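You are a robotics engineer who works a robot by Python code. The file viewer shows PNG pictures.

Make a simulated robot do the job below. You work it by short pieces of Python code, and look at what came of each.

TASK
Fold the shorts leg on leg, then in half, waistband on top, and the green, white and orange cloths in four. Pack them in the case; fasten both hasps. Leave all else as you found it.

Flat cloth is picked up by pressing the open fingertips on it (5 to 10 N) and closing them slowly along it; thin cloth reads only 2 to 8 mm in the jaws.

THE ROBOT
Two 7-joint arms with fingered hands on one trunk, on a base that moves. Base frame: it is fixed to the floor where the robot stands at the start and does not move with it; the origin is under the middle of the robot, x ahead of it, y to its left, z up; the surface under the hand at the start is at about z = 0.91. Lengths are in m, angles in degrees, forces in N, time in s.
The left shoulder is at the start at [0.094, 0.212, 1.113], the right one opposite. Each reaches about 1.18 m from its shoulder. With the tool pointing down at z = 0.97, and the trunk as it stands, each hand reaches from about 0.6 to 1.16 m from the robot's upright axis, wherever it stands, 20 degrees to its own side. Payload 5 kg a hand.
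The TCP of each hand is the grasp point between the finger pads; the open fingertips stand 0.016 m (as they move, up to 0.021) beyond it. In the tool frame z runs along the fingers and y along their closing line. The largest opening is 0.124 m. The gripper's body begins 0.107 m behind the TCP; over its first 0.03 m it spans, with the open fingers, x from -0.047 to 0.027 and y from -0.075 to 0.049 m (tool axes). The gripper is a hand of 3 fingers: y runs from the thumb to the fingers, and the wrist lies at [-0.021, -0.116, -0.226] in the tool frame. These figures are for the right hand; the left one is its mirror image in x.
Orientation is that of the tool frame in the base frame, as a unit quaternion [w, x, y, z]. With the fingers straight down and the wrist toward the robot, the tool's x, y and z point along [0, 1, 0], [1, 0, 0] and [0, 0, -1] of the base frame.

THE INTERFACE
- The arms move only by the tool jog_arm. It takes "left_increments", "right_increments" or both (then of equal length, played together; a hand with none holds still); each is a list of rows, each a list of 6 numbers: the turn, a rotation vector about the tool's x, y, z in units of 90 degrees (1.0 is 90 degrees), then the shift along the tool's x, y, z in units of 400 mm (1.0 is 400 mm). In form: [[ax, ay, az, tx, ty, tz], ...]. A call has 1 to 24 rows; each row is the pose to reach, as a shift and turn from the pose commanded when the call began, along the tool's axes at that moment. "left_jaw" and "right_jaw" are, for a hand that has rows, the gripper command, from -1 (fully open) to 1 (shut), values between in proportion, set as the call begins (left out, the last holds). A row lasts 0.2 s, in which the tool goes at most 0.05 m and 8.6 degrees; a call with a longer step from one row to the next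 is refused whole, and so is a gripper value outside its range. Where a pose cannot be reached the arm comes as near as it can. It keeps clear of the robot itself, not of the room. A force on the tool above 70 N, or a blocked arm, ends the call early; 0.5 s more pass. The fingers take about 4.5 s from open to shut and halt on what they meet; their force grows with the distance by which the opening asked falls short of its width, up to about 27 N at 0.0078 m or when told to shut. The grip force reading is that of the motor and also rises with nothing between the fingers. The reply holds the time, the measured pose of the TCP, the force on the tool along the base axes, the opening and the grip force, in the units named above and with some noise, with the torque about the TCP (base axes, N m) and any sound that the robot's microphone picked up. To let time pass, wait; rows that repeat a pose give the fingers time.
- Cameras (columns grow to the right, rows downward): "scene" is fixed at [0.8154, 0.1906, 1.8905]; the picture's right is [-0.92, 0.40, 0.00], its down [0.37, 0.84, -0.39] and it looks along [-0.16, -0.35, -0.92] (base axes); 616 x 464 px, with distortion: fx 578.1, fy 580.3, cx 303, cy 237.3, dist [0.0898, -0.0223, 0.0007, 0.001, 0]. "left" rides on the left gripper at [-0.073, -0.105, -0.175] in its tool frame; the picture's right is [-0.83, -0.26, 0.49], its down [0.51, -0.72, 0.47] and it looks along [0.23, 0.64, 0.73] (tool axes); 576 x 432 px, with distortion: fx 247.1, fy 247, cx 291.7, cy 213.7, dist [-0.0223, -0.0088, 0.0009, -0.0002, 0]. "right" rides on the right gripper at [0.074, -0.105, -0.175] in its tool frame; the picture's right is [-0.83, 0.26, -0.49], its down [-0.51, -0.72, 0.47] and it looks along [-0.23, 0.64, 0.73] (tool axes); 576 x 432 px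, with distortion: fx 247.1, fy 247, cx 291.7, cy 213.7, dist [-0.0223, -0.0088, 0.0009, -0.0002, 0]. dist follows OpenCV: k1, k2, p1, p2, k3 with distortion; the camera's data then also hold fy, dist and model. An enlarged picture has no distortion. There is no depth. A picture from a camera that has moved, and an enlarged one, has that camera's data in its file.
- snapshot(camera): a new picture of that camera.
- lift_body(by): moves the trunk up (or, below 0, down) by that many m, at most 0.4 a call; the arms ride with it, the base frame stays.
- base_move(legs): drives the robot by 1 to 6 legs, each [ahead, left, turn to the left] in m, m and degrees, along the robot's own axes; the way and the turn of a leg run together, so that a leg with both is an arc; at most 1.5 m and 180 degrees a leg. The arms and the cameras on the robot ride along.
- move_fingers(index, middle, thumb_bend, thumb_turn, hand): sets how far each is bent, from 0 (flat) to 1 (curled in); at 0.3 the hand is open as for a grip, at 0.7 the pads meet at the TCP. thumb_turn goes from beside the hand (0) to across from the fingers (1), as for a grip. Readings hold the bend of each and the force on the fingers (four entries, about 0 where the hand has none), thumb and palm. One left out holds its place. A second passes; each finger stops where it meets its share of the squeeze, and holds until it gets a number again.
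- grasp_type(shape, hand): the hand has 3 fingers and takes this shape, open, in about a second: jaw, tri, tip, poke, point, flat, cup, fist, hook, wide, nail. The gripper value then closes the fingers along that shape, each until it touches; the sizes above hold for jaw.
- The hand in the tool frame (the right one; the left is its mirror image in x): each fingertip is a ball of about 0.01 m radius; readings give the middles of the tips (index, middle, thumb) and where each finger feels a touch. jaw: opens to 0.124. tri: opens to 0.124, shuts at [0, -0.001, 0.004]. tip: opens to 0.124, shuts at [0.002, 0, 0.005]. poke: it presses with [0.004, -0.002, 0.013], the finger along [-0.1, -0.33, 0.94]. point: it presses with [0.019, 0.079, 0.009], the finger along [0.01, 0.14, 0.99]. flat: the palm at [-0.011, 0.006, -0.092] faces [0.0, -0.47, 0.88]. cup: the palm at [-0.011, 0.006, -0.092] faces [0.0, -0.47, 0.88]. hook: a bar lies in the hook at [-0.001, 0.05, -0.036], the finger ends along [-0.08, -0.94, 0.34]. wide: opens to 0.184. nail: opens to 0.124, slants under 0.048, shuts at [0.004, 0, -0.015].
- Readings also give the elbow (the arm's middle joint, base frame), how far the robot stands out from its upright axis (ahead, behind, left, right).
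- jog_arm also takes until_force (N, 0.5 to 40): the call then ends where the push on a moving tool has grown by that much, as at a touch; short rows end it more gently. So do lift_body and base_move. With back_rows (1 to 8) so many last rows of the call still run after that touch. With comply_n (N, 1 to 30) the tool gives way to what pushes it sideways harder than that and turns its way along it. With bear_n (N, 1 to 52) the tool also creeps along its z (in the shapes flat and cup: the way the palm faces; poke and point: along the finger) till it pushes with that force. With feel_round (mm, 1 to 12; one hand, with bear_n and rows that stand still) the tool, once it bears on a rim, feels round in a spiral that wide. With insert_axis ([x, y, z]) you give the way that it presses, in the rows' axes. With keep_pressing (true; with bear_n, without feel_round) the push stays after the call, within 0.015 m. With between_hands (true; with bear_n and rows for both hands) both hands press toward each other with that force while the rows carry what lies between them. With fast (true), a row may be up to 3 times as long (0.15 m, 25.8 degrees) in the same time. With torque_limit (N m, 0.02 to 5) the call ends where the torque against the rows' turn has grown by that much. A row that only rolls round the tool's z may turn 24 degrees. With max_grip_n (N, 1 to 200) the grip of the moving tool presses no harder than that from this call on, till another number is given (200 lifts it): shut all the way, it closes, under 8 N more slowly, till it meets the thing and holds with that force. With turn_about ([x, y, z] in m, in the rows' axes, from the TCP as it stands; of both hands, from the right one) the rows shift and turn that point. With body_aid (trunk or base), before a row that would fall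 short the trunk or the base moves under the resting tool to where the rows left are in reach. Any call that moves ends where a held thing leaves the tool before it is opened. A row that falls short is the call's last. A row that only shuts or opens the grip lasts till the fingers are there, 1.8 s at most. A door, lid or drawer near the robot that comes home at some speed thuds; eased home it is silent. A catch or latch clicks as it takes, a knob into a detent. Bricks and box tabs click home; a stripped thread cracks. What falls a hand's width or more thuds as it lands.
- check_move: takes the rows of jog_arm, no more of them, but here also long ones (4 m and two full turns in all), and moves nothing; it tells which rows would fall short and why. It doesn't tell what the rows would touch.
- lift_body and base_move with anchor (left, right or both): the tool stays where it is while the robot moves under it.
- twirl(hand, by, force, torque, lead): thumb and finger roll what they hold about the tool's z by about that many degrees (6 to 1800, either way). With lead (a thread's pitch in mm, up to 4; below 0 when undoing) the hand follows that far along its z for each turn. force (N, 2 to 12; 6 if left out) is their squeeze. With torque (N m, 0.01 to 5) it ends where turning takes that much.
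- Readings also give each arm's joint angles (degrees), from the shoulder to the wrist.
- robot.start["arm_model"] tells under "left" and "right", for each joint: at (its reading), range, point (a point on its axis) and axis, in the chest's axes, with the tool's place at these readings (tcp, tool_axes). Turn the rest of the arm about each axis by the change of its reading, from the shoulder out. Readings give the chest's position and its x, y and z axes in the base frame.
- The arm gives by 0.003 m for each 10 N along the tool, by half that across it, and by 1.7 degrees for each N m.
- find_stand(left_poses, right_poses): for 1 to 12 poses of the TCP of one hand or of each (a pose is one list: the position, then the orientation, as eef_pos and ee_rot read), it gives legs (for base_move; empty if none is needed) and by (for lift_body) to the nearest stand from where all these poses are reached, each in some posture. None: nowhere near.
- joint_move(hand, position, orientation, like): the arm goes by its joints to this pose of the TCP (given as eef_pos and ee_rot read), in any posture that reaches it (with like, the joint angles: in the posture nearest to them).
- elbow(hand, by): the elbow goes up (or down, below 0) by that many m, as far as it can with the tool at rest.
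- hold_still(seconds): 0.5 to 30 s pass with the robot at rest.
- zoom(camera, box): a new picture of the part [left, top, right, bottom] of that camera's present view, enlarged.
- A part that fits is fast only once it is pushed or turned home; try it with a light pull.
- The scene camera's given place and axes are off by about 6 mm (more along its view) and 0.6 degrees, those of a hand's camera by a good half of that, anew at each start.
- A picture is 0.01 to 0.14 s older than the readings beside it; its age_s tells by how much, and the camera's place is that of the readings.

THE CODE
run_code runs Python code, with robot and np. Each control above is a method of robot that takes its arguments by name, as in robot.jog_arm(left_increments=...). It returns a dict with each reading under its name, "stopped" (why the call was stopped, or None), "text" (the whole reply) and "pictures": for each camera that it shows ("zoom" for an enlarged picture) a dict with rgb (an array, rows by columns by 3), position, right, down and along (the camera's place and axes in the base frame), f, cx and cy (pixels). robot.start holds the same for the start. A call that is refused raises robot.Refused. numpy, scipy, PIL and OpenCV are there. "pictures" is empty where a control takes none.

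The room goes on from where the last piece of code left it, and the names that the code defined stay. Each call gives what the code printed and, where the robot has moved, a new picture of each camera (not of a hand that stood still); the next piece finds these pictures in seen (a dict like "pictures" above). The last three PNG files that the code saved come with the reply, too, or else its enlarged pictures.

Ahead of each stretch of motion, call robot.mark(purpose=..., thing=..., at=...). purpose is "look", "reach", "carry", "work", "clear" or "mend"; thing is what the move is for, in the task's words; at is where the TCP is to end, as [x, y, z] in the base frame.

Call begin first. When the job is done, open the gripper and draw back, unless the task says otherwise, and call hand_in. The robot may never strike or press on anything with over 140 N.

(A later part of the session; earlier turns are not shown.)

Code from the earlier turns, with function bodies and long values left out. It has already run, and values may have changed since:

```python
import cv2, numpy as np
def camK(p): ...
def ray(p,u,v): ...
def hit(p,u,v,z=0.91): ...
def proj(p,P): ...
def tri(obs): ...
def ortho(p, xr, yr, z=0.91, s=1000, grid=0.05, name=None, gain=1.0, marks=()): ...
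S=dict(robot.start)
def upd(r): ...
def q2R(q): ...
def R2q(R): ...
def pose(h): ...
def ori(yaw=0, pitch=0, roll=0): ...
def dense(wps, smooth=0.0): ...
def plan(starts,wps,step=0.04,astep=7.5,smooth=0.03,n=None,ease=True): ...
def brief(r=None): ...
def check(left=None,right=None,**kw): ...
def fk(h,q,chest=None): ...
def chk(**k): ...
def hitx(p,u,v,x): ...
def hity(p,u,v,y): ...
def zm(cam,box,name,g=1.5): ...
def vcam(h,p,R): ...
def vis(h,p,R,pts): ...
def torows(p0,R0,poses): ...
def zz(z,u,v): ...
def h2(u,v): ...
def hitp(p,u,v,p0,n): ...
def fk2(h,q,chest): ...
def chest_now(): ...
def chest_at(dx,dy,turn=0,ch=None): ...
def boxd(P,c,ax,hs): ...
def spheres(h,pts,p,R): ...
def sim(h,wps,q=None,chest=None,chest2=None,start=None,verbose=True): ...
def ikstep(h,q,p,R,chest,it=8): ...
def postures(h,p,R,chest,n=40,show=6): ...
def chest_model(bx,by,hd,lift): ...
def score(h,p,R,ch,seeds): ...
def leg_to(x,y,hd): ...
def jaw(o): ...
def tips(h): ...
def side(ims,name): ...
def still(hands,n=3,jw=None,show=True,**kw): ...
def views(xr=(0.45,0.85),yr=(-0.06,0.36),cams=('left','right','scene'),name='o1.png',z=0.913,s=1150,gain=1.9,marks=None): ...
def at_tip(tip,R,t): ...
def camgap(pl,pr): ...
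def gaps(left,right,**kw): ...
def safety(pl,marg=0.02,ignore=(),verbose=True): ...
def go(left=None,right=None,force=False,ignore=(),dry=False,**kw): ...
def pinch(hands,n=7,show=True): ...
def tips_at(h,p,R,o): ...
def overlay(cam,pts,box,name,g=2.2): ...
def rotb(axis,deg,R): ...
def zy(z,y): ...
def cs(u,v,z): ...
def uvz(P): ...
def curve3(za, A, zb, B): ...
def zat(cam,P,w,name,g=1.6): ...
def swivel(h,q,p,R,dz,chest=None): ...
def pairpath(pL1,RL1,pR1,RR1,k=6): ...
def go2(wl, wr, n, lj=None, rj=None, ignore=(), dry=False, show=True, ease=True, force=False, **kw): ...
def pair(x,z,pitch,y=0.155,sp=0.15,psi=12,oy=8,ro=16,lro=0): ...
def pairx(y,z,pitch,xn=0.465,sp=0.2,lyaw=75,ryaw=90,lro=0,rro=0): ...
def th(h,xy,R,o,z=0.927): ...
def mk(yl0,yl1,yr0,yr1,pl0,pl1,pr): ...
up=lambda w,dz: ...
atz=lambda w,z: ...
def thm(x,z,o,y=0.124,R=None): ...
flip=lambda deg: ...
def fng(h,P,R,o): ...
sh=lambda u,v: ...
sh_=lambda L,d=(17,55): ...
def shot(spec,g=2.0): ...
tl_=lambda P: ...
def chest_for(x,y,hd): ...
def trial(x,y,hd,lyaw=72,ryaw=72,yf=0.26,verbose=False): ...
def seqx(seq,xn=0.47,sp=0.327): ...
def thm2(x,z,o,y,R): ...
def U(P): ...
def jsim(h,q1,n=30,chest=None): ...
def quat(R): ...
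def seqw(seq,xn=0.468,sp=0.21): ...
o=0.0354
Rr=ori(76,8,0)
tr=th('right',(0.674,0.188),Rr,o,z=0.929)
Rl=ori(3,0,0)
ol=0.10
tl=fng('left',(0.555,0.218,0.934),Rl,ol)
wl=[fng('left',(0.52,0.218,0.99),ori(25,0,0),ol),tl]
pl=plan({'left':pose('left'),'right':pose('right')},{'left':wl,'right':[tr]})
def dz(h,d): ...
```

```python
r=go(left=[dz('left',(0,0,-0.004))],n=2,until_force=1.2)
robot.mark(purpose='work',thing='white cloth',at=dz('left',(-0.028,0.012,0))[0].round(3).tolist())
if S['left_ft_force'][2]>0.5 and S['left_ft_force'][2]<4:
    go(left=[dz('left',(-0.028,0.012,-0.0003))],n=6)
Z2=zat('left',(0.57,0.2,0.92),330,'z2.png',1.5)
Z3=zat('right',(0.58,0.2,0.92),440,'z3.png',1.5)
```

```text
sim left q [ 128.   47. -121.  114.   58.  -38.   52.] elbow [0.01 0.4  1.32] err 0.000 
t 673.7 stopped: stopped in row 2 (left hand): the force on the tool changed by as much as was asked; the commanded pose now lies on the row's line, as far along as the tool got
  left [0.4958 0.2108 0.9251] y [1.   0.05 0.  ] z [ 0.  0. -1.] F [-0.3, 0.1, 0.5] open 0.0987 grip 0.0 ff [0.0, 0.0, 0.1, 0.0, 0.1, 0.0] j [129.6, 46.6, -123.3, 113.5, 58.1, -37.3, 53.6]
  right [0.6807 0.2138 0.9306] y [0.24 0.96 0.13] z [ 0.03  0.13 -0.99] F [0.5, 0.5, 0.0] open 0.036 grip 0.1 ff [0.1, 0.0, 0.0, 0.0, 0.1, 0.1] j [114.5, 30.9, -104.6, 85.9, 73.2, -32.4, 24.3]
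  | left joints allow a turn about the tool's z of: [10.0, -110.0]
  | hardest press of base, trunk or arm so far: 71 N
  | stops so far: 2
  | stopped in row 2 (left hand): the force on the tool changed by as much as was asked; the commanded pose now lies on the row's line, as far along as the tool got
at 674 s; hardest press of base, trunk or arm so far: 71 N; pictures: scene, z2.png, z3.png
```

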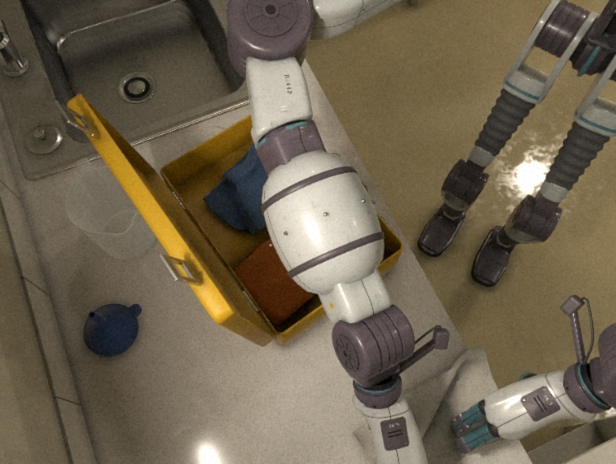

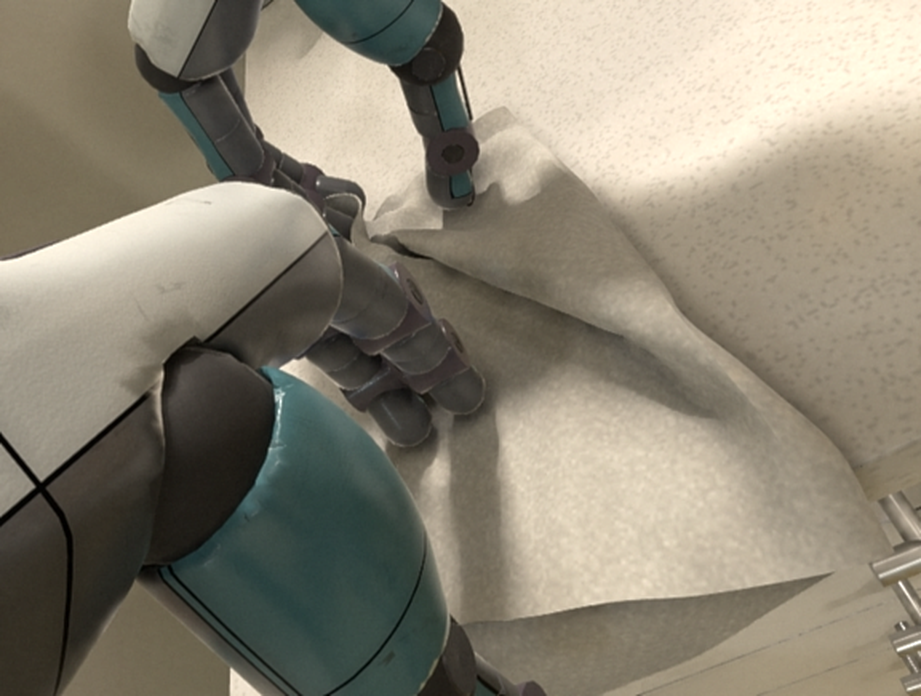

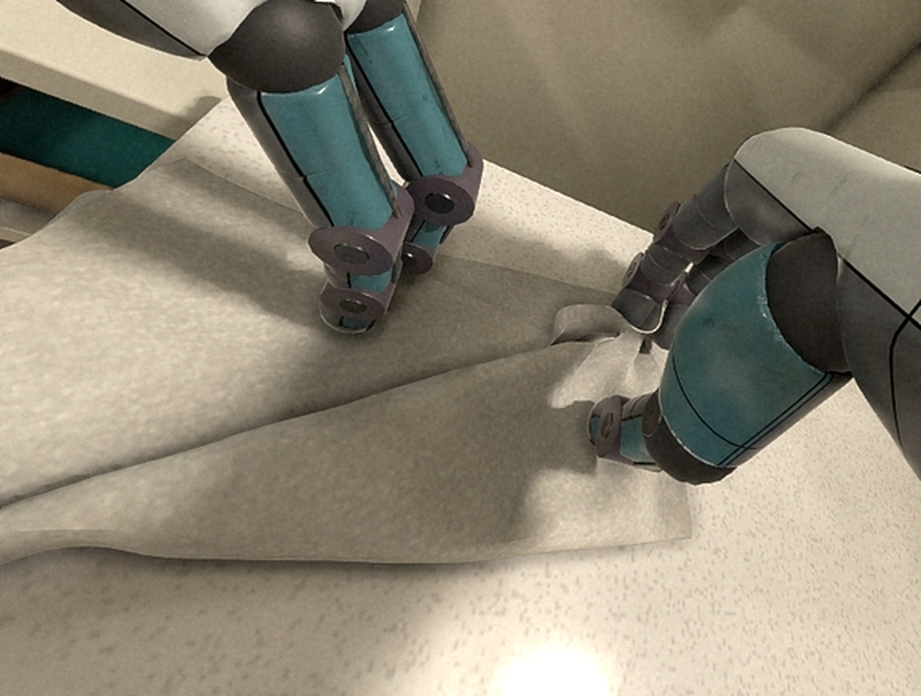

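```python
go(left=[dz('left',(-0.002,0.001,-0.0006)),dz('left',(-0.028,0.012,-0.0006))],right=[dz('right',(0,0,-0.0012))],n=7,smooth=0.002)
Z2=zat('left',(0.57,0.2,0.92),330,'z2.png',1.5)
Z3=zat('right',(0.58,0.2,0.92),440,'z3.png',1.5)
```

```text
sim left q [ 125.   52. -117.  116.   58.  -41.   48.] elbow [-0.03  0.41  1.3 ] err 0.000 
 sim right q [ 112.   31. -101.   86.   72.  -35.   23.] elbow [ 0.62 -0.36  1.24] err 0.000 
t 675.5 stopped: None
  left [0.4673 0.2233 0.9251] y [1.   0.05 0.01] z [ 0.01 -0.   -1.  ] F [0.4, 0.2, 0.6] open 0.0987 grip 0.1 ff [0.0, 0.0, 0.0, 0.1, 0.0, 0.0] j [130.1, 50.6, -123.9, 116.1, 57.5, -37.3, 51.9]
  right [0.6798 0.2135 0.9305] y [0.24 0.96 0.13] z [ 0.03  0.13 -0.99] F [-0.4, 0.7, 1.2] open 0.0363 grip 0.1 ff [0.1, 0.1, 0.0, 0.0, 0.0, 0.0] j [114.5, 30.9, -104.6, 85.9, 73.1, -32.5, 24.4]
  | left joints allow a turn about the tool's z of: [10.0, -130.0]
  | right joints allow a turn about the tool's z of: [170.0, -150.0]
  | hardest press of base, trunk or arm so far: 71 N
  | stops so far: 2
at 675 s; hardest press of base, trunk or arm so far: 71 N; pictures: scene, left, z2.png, z3.png
```

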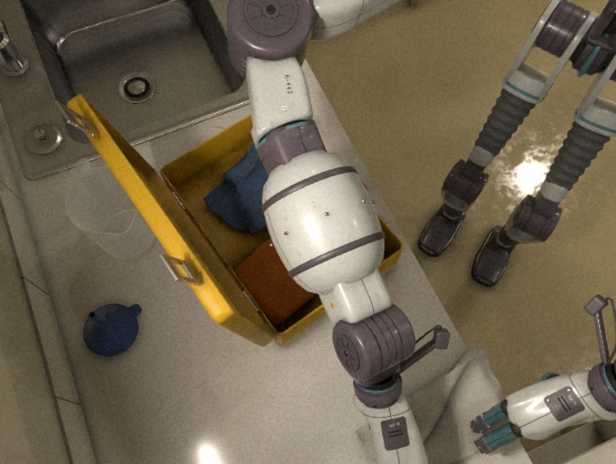

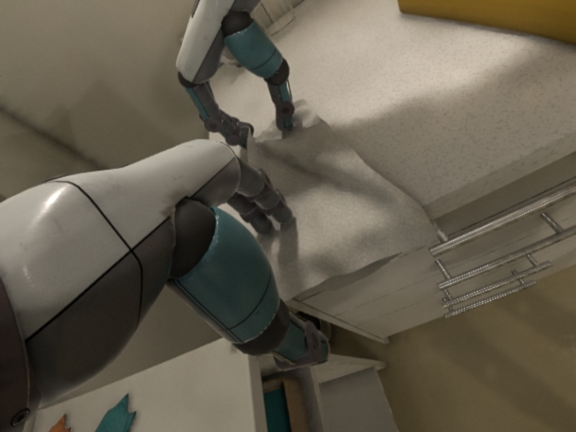

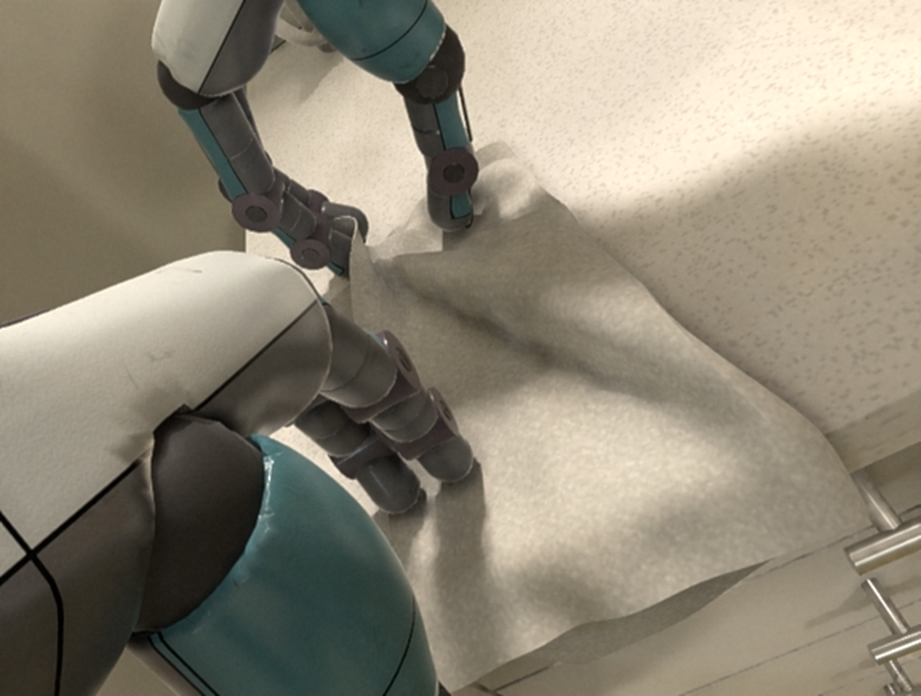

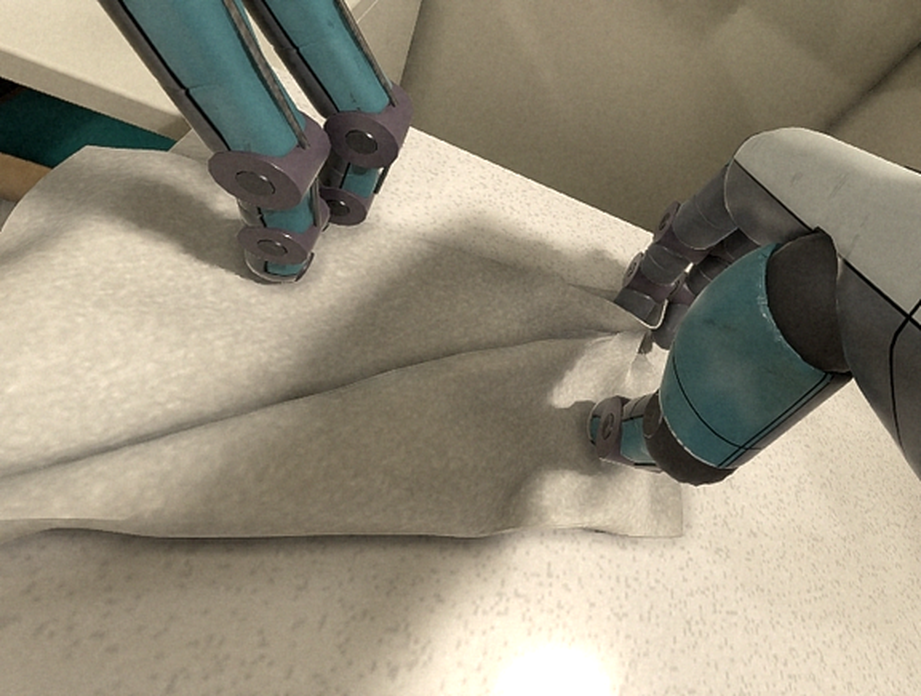

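```python
robot.mark(purpose='mend',thing='white cloth',at=pose('right')[0].round(3).tolist())
r=upd(robot.move_fingers(index=0.50,middle=0.30,hand='right'));brief(r)
print(tips('right'))
Z2=zat('left',(0.67,0.22,0.92),160,'z2.png',1.6)
Z3=zat('right',(0.66,0.22,0.92),260,'z3.png',1.6)
```

```text
t 676.6 stopped: None
  left [0.4677 0.2229 0.9254] y [1.   0.05 0.01] z [ 0.01  0.   -1.  ] F [0.6, 0.0, 1.1] open 0.0987 grip 0.1 ff [0.0, 0.0, 0.0, 0.1, 0.0, 0.0] j [130.1, 50.6, -123.9, 116.1, 57.4, -37.3, 52.0]
  right [0.6799 0.2139 0.9303] y [0.24 0.96 0.13] z [ 0.03  0.13 -0.99] F [-0.6, 0.0, 1.7] open 0.0543 grip 0.1 ff [0.0, 0.0, 0.1, 0.1, 0.2, 0.1] j [114.5, 30.8, -104.6, 85.8, 73.1, -32.5, 24.3]
  | hardest press of base, trunk or arm so far: 71 N
  | stops so far: 2
[array([0.6811, 0.2556, 0.9307]), array([0.7121, 0.2785, 0.9334]), array([0.6727, 0.1861, 0.9231])]
at 677 s; hardest press of base, trunk or arm so far: 71 N; pictures: scene, right, z2.png, z3.png
```

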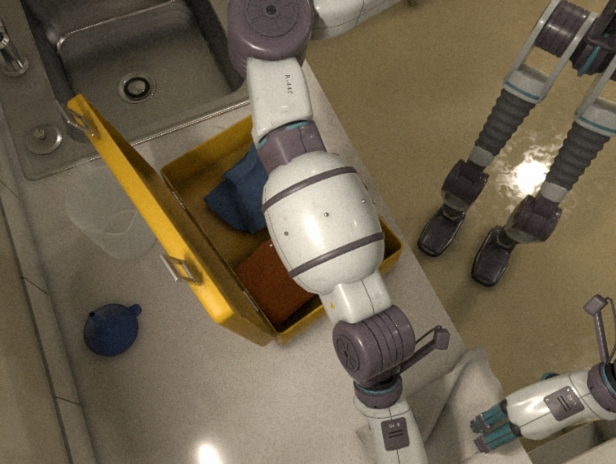

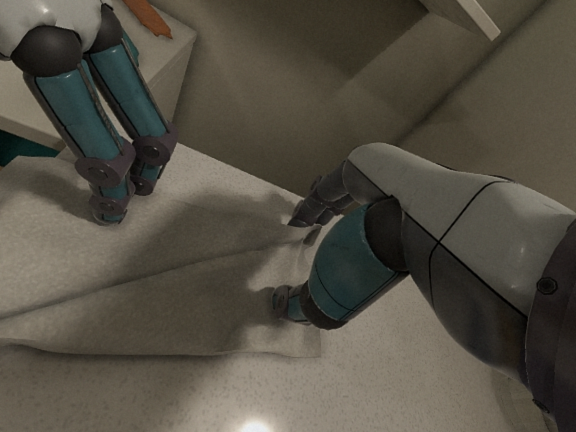

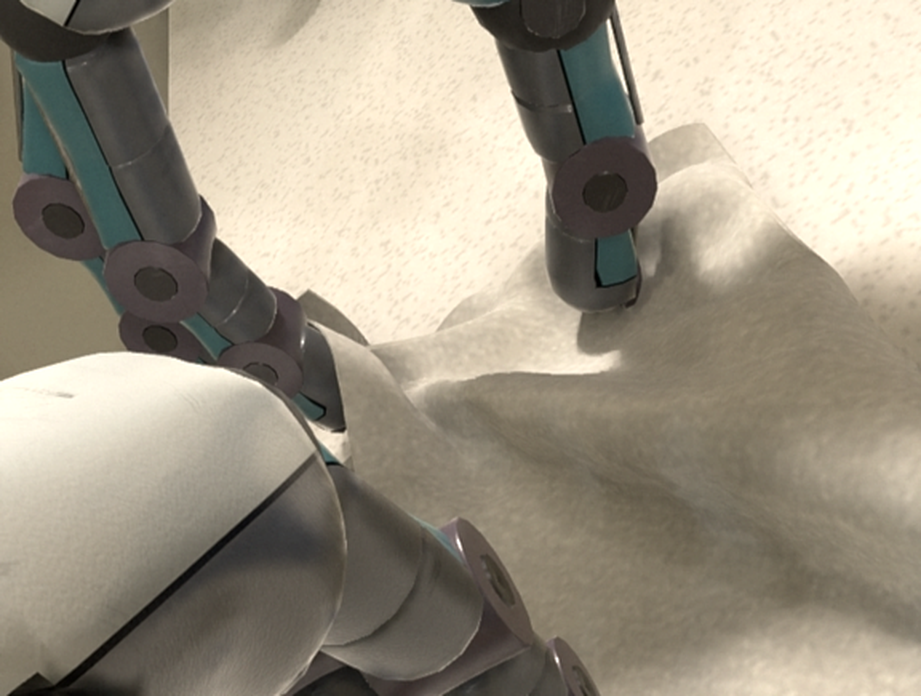

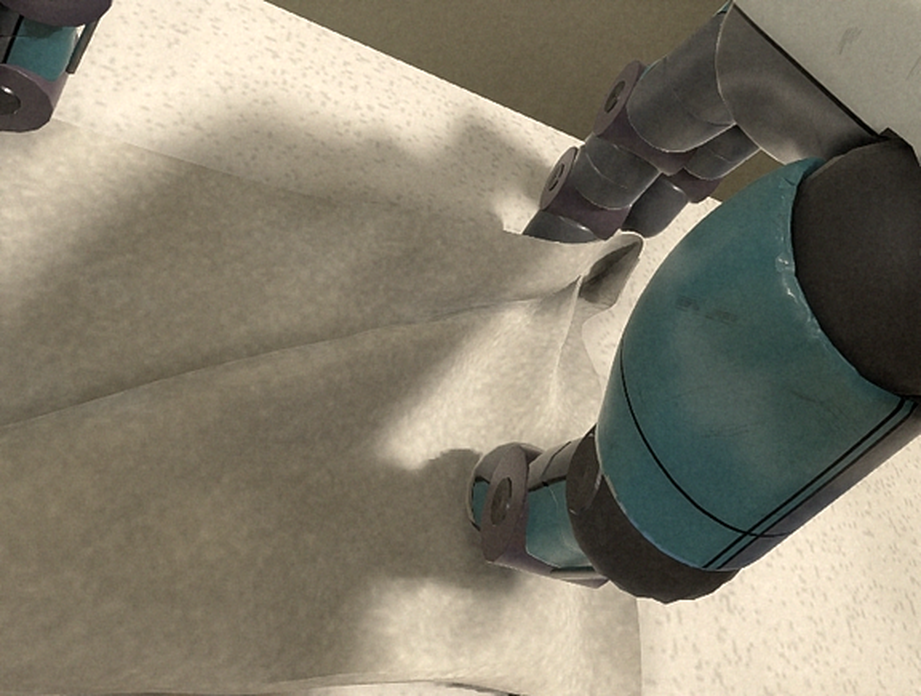

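```python
r=upd(robot.move_fingers(index=0.30,hand='right'))
Z1=zat('right',(0.66,0.22,0.92),260,'z1.png',1.6)
d=np.array((-0.021,-0.016,0))
robot.mark(purpose='work',thing='white cloth',at=dz('left',d)[0].round(3).tolist())
go(left=[dz('left',d+np.array((-0.002,-0.002,-0.0002)))],right=[dz('right',d+np.array((0,-0.008,0)))],n=6)
Z2=zat('left',(0.55,0.2,0.92),360,'z2.png',1.6)
Z3=zat('right',(0.56,0.2,0.92),440,'z3.png',1.6)
```

```text
sim left q [ 125.   54. -117.  120.   55.  -42.   52.] elbow [-0.05  0.41  1.3 ] err 0.000 
 sim right q [ 113.   34. -102.   92.   67.  -35.   29.] elbow [ 0.62 -0.39  1.24] err 0.000 
t 679.1 stopped: stopped in row 4 (right hand): the held thing left the tool; the commanded pose is now the measured one
  left [0.456  0.2137 0.9249] y [1.   0.05 0.01] z [ 0.01  0.   -1.  ] F [-0.1, 0.2, 0.0] open 0.0984 grip 0.0 ff [0.0, 0.1, 0.0, 0.1, 0.0, 0.0] j [129.7, 51.6, -123.4, 118.2, 55.8, -38.6, 53.4]
  right [0.6696 0.2011 0.93  ] y [0.24 0.96 0.14] z [ 0.04  0.13 -0.99] F [0.2, 0.6, 1.4] open 0.0825 grip 0.0 ff [0.0, 0.1, 0.0, 0.0, 0.3, 0.0] j [114.3, 32.5, -104.4, 89.1, 70.1, -33.0, 27.2]
  | left joints allow a turn about the tool's z of: [20.0, -130.0]
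  | right joints allow a turn about the tool's z of: [170.0, -160.0]
  | hardest press of base, trunk or arm so far: 71 N
  | stops so far: 2
  | stopped in row 4 (right hand): the held thing left the tool; the commanded pose is now the measured one
Traceback (most recent call last):
  File "code313", line 6, in <module>
    go(left=[dz('left',d+np.array((-0.002,-0.002,-0.0002)))],right=[dz('right',d+np.array((0,-0.008,0)))],n=6)
    ~~^^^^^^^^^^^^^^^^^^^^^^^^^^^^^^^^^^^^^^^^^^^^^^^^^^^^^^^^^^^^^^^^^^^^^^^^^^^^^^^^^^^^^^^^^^^^^^^^^^^^^^^^
  File "code44", line 31, in go
    if r['stopped'] and 'until_force' not in kw and 'torque_limit' not in kw: raise RuntimeError(r['stopped'])
                                                                              ^^^^^^^^^^^^^^^^^^^^^^^^^^^^^^^^
RuntimeError: stopped in row 4 (right hand): the held thing left the tool; the commanded pose is now the measured one
at 679 s; hardest press of base, trunk or arm so far: 71 N; pictures: scene, right, left, z1.png
```

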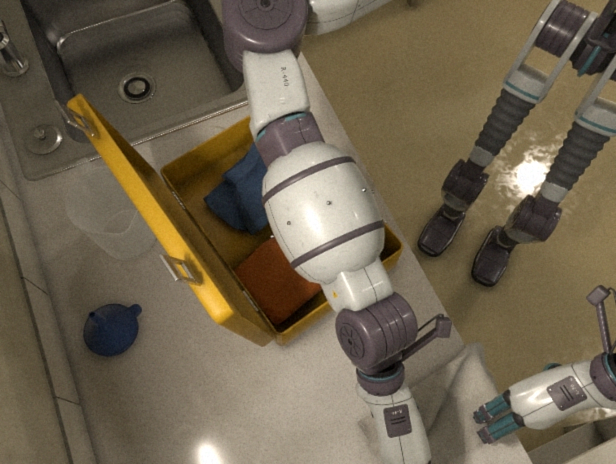

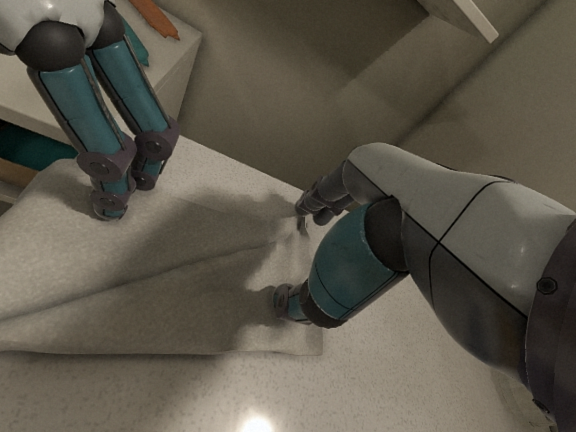

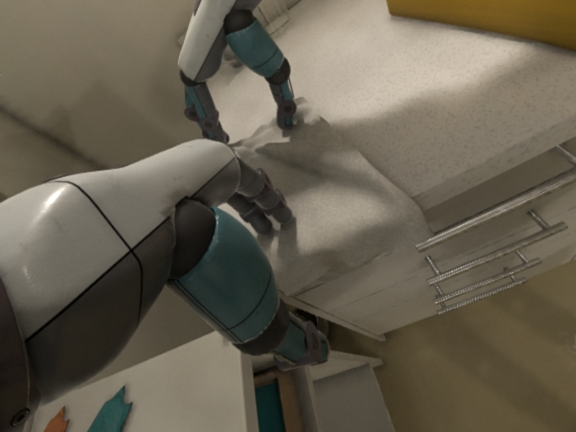

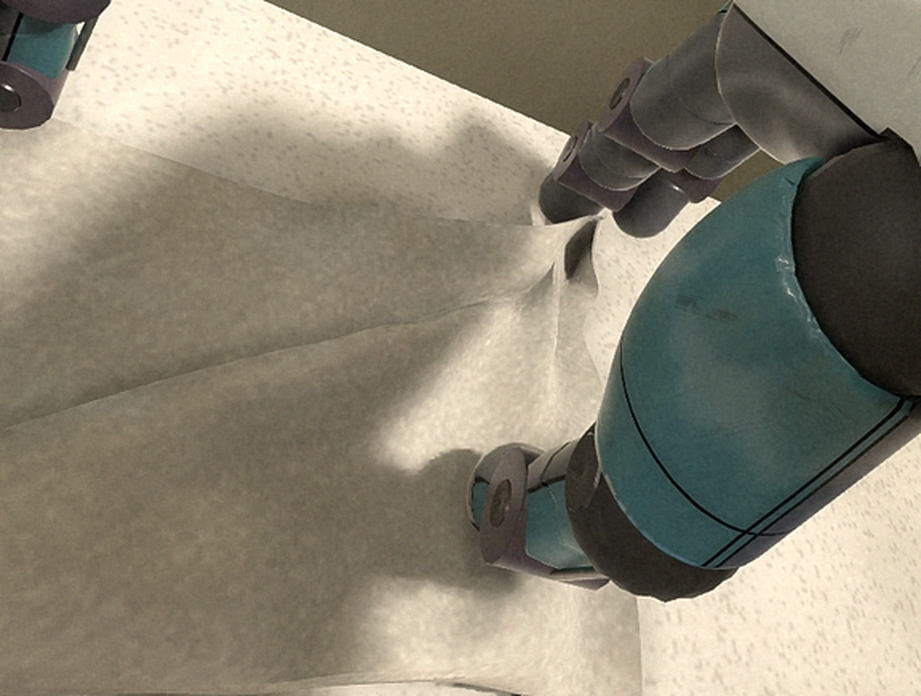

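```python
Z1=zat('right',(0.66,0.22,0.92),240,'z1.png',1.6)
Z2=zat('left',(0.48,0.18,0.90),260,'z2.png',1.8)
Z3=zat('scene',(0.50,0.18,0.91),200,'z3.png',1.4)
```

```text
at 679 s; hardest press of base, trunk or arm so far: 71 N; pictures: z1.png, z2.png, z3.png
```

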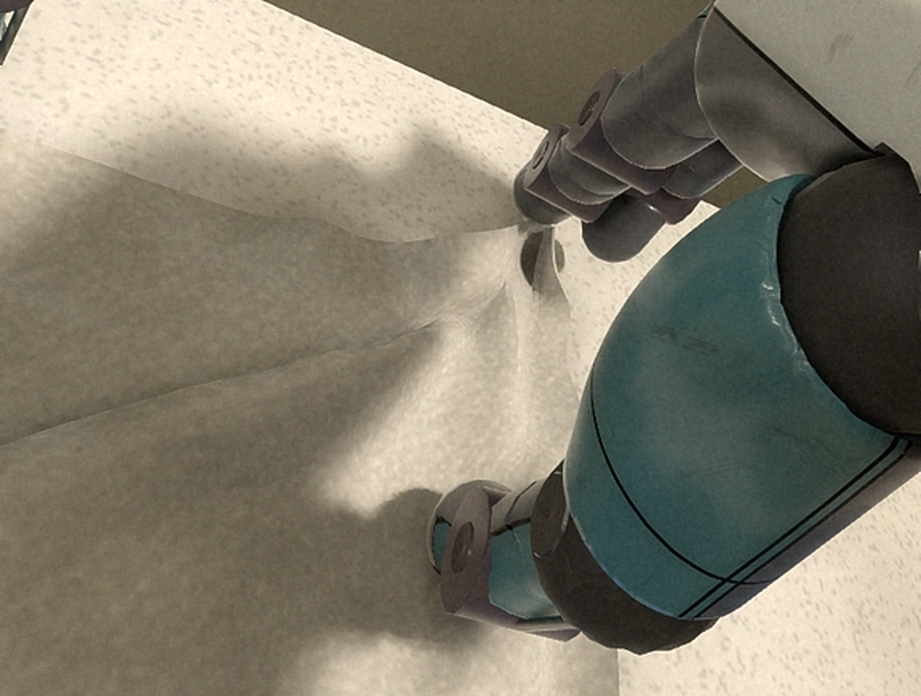

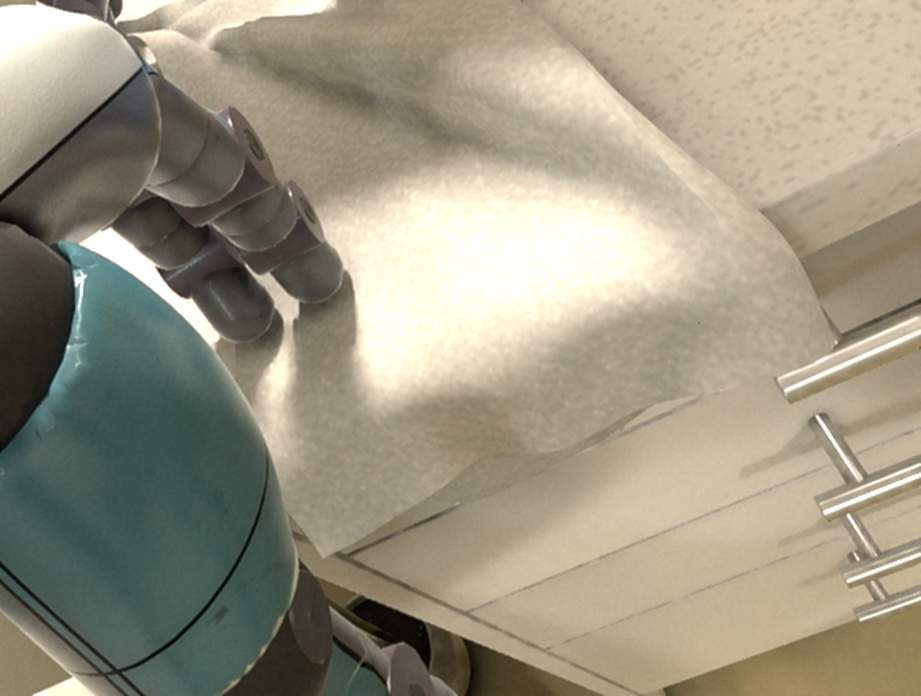

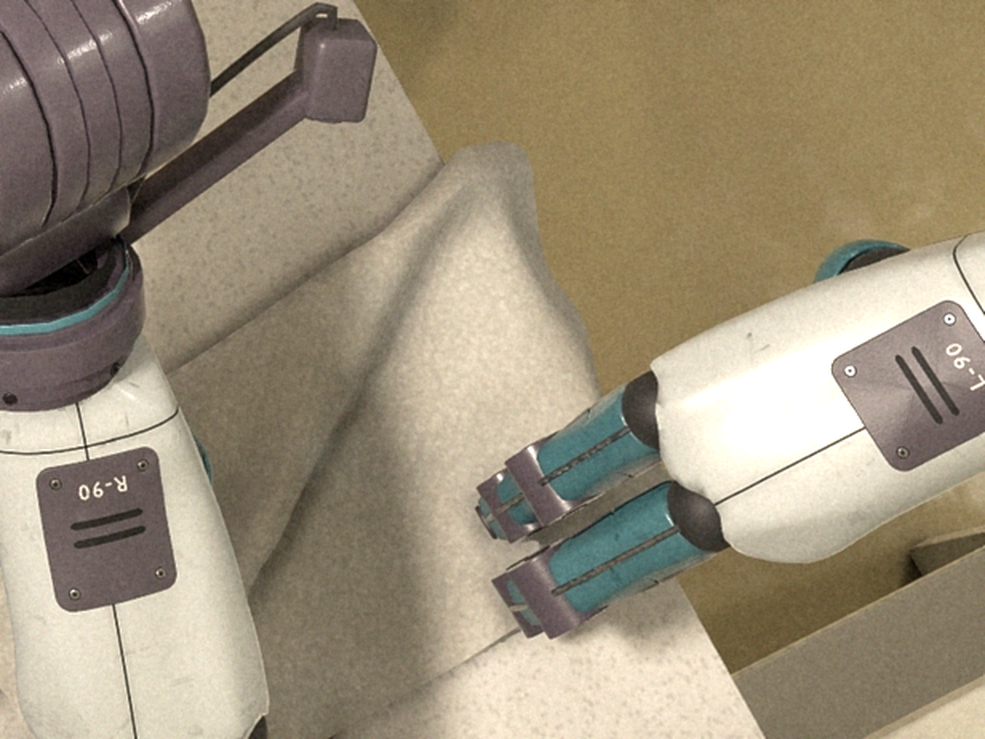

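```python
for n,(u,v) in [('corner',(325,555)),('mid top',(480,458)),('mid low',(530,475)),('m2',(690,398)),('foldend',(835,345))]:
    print(n,[hitx(*zz(Z2,u,v),x).round(3) for x in (0.45,0.462)])
for n,(u,v),z in [('foldend',(520,150),0.885),('e1',(540,260),0.885),('e2',(590,350),0.885),('fold',(443,165),0.912),('fold',(380,232),0.912),('fold',(175,368),0.912),('hem',(510,635),0.912),('hem',(380,715),0.912)]:
    print('S',n,hit(*zz(Z3,u,v),z).round(3))
print('R corner',hit(*zz(Z1,545,225),0.925).round(3),hit(*zz(Z1,570,340),0.912).round(3),hit(*zz(Z1,618,680),0.912).round(3))
```

```text
corner [array([0.45 , 0.243, 0.882]), array([0.462, 0.256, 0.855])]
mid top [array([0.45 , 0.186, 0.897]), array([0.462, 0.192, 0.871])]
mid low [array([0.45 , 0.18 , 0.874]), array([0.462, 0.186, 0.846])]
m2 [array([0.45 , 0.133, 0.876]), array([0.462, 0.133, 0.848])]
foldend [array([0.45 , 0.096, 0.869]), array([0.462, 0.091, 0.84 ])]
S foldend [0.443 0.111 0.885]
S e1 [0.456 0.147 0.885]
S e2 [0.457 0.18  0.885]
S fold [0.48  0.107 0.912]
S fold [0.511 0.118 0.912]
S fold [0.595 0.13  0.912]
S hem [0.536 0.247 0.912]
S hem [0.586 0.252 0.912]
R corner [0.683 0.265 0.925] [0.699 0.239 0.912] [0.705 0.153 0.912]
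at 679 s; hardest press of base, trunk or arm so far: 71 N; pictures: none, as the robot has not moved
```

```python
Rg=ori(5,52);y=0.171;ol=0.10
wl=[fng('left',(0.511,0.215,0.948),ori(3,6),ol),thm2(0.385,0.868,ol,y+0.005,ori(5,42)),thm2(0.415,0.845,ol,y,Rg),thm2(0.45,0.844,ol,y,Rg)]
wr=[dz('right',(0,-0.005,0.05)),((0.69,0.07,1.10),ori(70,0))]
pl=plan({'left':pose('left'),'right':pose('right')},{'left':wl,'right':wr},smooth=0.015)
print(min(camgap(a,b) for a,b in zip(pl['left'],pl['right'])))
print(go(left=wl,right=wr,dry=True,smooth=0.015))
```

```text
0.12161368196448019
 sim left q [ 77.  59. -90. 121. -54. -41. 116.] elbow [-0.13  0.38  1.09] err 0.000 
 sim right q [126.  46. -97. 100.  84. -54.  22.] elbow [ 0.62 -0.49  1.33] err 0.000 
True
at 679 s; hardest press of base, trunk or arm so far: 71 N; pictures: none, as the robot has not moved
```

```python
robot.mark(purpose='reach',thing='white cloth',at=wl[-1][0].round(3).tolist())
go(left=wl,right=wr,smooth=0.015,rj=jaw(0.09))
print(tips('left'))
Z1=zat('left',(0.46,0.17,0.885),240,'z1.png',1.8)
Z2=zat('right',(0.58,0.19,0.91),260,'z2.png',1.5)
Z3=zat('scene',(0.58,0.18,0.91),240,'z3.png',1.4)
```

```text
sim left q [ 77.  59. -90. 121. -54. -41. 116.] elbow [-0.13  0.38  1.09] err 0.000 
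 sim right q [126.  46. -97. 100.  84. -54.  22.] elbow [ 0.62 -0.49  1.33] err 0.000 
t 681.5 stopped: None
  left [0.4842 0.1741 0.8938] y [0.61 0.05 0.79] z [ 0.78  0.07 -0.62] F [-0.6, -0.1, 0.5] open 0.0987 grip 0.0 ff [0.0, 0.1, 0.1, 0.0, 0.1, 0.1] j [79.2, 58.9, -93.2, 120.8, -54.4, -41.9, 116.7]
  right [0.6905 0.0701 1.1   ] y [ 0.34  0.94 -0.  ] z [-0.01  0.   -1.  ] F [0.2, 0.1, -0.8] open 0.09 grip 0.1 ff [0.0, 0.1, 0.0, 0.1, 0.0, 0.0] j [128.7, 45.6, -101.3, 99.9, 86.6, -51.9, 21.7]
  | left joints allow a turn about the tool's z of: [100.0, -160.0]
  | right joints allow a turn about the tool's z of: [170.0, -170.0]
  | hardest press of base, trunk or arm so far: 71 N
  | stops so far: 2
[array([0.5259, 0.1695, 0.9379]), array([0.5235, 0.1929, 0.937 ]), array([0.4491, 0.1714, 0.843 ])]
at 682 s; hardest press of base, trunk or arm so far: 71 N; pictures: scene, right, left, z1.png, z2.png, z3.png
```

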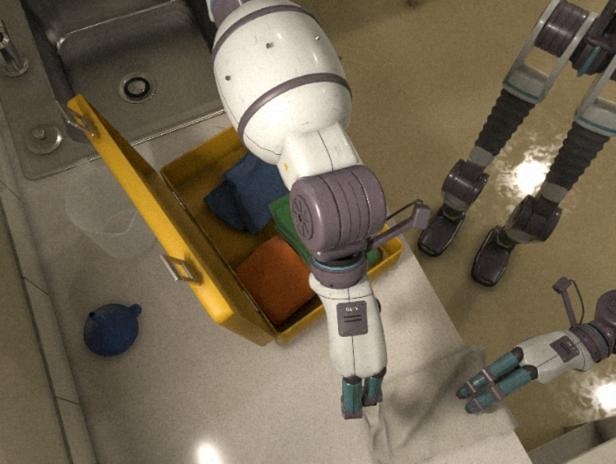

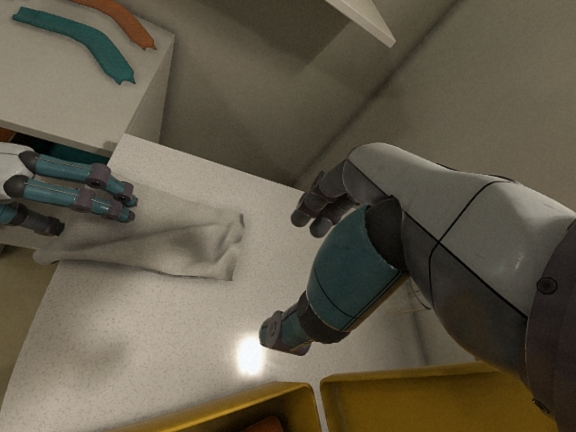

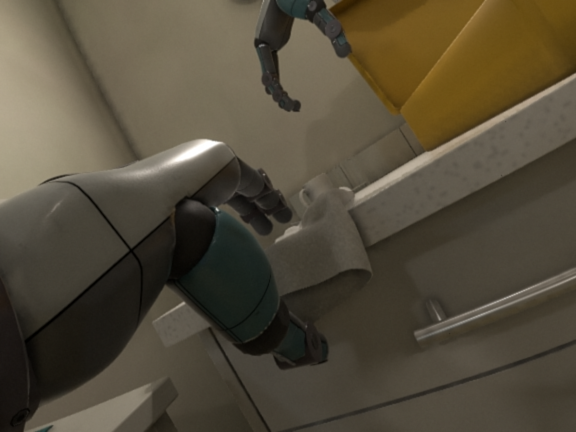

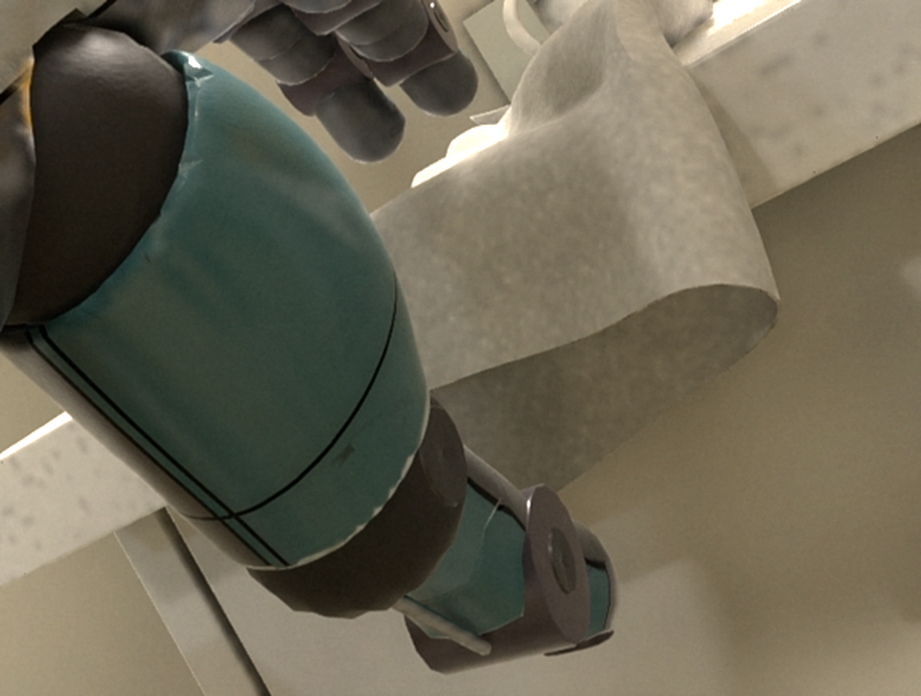

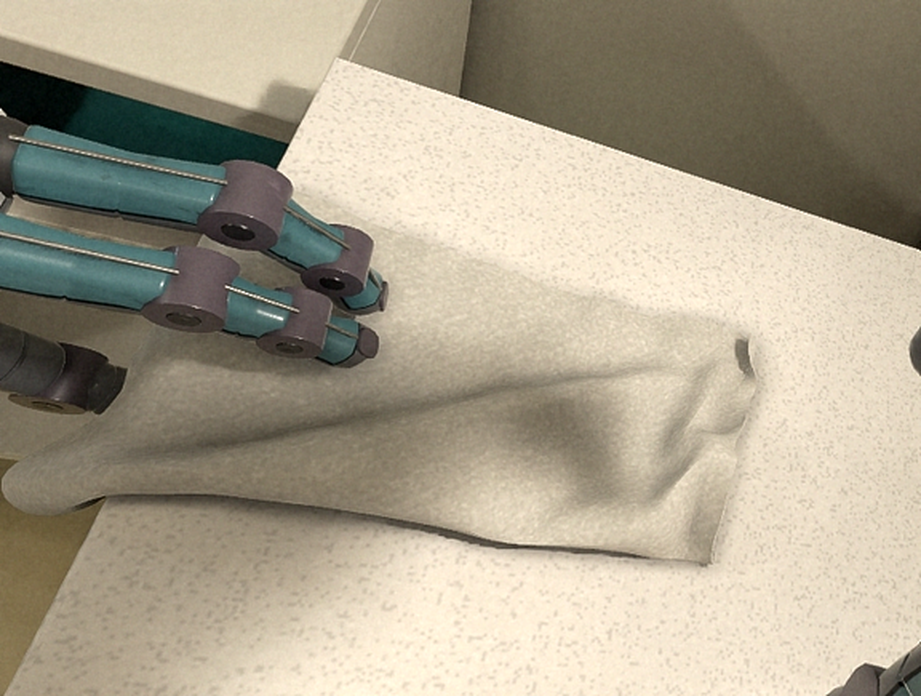

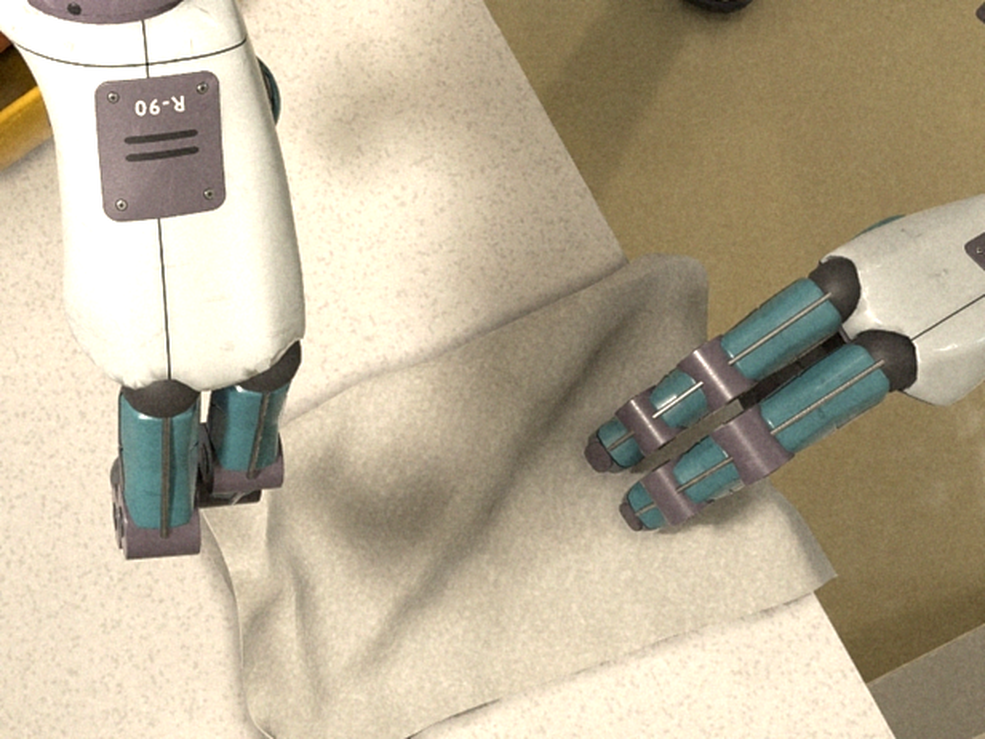

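```python
for n,(u,v) in [('low hem',(560,490)),('low hem',(660,425)),('foldend',(778,310)),('top hem',(440,385)),('top hem',(600,330)),('wt bottom',(800,183)),('wt top',(730,42))]:
    print(n,[hitx(*zz(Z1,u,v),x).round(3) for x in (0.44,0.45,0.46,0.472)])
for n,(u,v),z in [('far fold',(712,565),0.913),('far corner',(750,338),0.92),('far mid',(745,435),0.915),('fold',(500,545),0.912),('fold',(105,498),0.912),('hem',(600,298),0.912),('hem',(400,232),0.912),('cnt',(340,58),0.91)]:
    print('R',n,hit(*zz(Z2,u,v),z).round(3))
for n,(u,v),z in [('far',(205,515),0.913),('far',(240,620),0.913),('far',(250,710),0.913),('hem',(450,720),0.912),('hem',(812,595),0.912),('fold',(625,262),0.912),('fold',(330,400),0.912)]:
    print('S',n,hit(*zz(Z3,u,v),z).round(3))
```

```text
low hem [array([0.44 , 0.158, 0.859]), array([0.45 , 0.163, 0.855]), array([0.46 , 0.168, 0.851]), array([0.472, 0.174, 0.846])]
low hem [array([0.44 , 0.136, 0.862]), array([0.45 , 0.139, 0.859]), array([0.46 , 0.143, 0.855]), array([0.472, 0.147, 0.85 ])]
foldend [array([0.44 , 0.108, 0.872]), array([0.45 , 0.11 , 0.868]), array([0.46 , 0.112, 0.865]), array([0.472, 0.114, 0.861])]
top hem [array([0.44 , 0.168, 0.885]), array([0.45 , 0.174, 0.882]), array([0.46 , 0.179, 0.88 ]), array([0.472, 0.186, 0.877])]
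top hem [array([0.44 , 0.136, 0.881]), array([0.45 , 0.14 , 0.878]), array([0.46 , 0.143, 0.876]), array([0.472, 0.148, 0.873])]
wt bottom [array([0.44 , 0.095, 0.888]), array([0.45 , 0.096, 0.886]), array([0.46 , 0.097, 0.884]), array([0.472, 0.098, 0.881])]
wt top [array([0.44 , 0.093, 0.912]), array([0.45 , 0.094, 0.912]), array([0.46 , 0.094, 0.911]), array([0.472, 0.095, 0.911])]
R far fold [0.69  0.107 0.913]
R far corner [0.697 0.222 0.92 ]
R far mid [0.7   0.17  0.915]
R fold [0.605 0.105 0.912]
R fold [0.483 0.105 0.912]
R hem [0.623 0.229 0.912]
R hem [0.536 0.238 0.912]
R cnt [0.488 0.328 0.91 ]
S far [0.681 0.129 0.913]
S far [0.686 0.169 0.913]
S far [0.697 0.2   0.913]
S hem [0.629 0.234 0.912]
S hem [0.479 0.25  0.912]
S fold [0.481 0.108 0.912]
S fold [0.616 0.109 0.912]
at 682 s; hardest press of base, trunk or arm so far: 71 N; pictures: none, as the robot has not moved
```

```python
Rg=ori(2,54);ol=0.115
wl=[thm2(0.447,0.830,ol,y,Rg),thm2(0.462,0.829,ol,y,Rg),thm2(0.478,0.834,ol,y,Rg),thm2(0.477,0.853,ol,y,Rg)]
robot.mark(purpose='reach',thing='white cloth',at=wl[-1][0].round(3).tolist())
print([ (w[0]+w[1]@np.array([0,ol/2+.01,.005])).round(3) for w in wl])
go(left=wl,lj=jaw(ol),n=9,smooth=0.008,until_force=6,ignore=('counter',))
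print(tips('left'))
Z1=zat('left',(0.46,0.17,0.875),240,'z1.png',2.0)
Z2=zat('right',(0.48,0.19,0.89),160,'z2.png',1.6)
```

```text
[array([0.528, 0.174, 0.938]), array([0.543, 0.174, 0.937]), array([0.559, 0.174, 0.942]), array([0.558, 0.174, 0.961])]
 sim left q [ 78.  57. -88. 118. -57. -37. 119.] elbow [-0.11  0.38  1.09] err 0.000 
t 684.3 stopped: None
  left [0.5141 0.1722 0.909 ] y [0.59 0.02 0.81] z [ 0.81  0.03 -0.59] F [-0.6, -0.1, 0.4] open 0.1146 grip 0.1 ff [0.0, 0.0, 0.1, 0.0, 0.0, 0.0] j [80.5, 56.7, -91.9, 117.8, -56.5, -38.5, 119.6]
  right [0.6903 0.0704 1.0999] y [ 0.34  0.94 -0.  ] z [-0. -0. -1.] F [0.1, 0.6, -1.3] open 0.09 grip 0.1 ff [0.1, 0.0, 0.0, 0.0, 0.1, 0.0] j [128.6, 45.5, -101.3, 99.9, 86.6, -51.9, 21.6]
  | left joints allow a turn about the tool's z of: [110.0, -160.0]
  | hardest press of base, trunk or arm so far: 71 N
  | stops so far: 2
[array([0.5577, 0.1659, 0.9605]), array([0.5574, 0.1905, 0.9603]), array([0.4755, 0.1698, 0.8515])]
at 684 s; hardest press of base, trunk or arm so far: 71 N; pictures: scene, left, z1.png, z2.png
```

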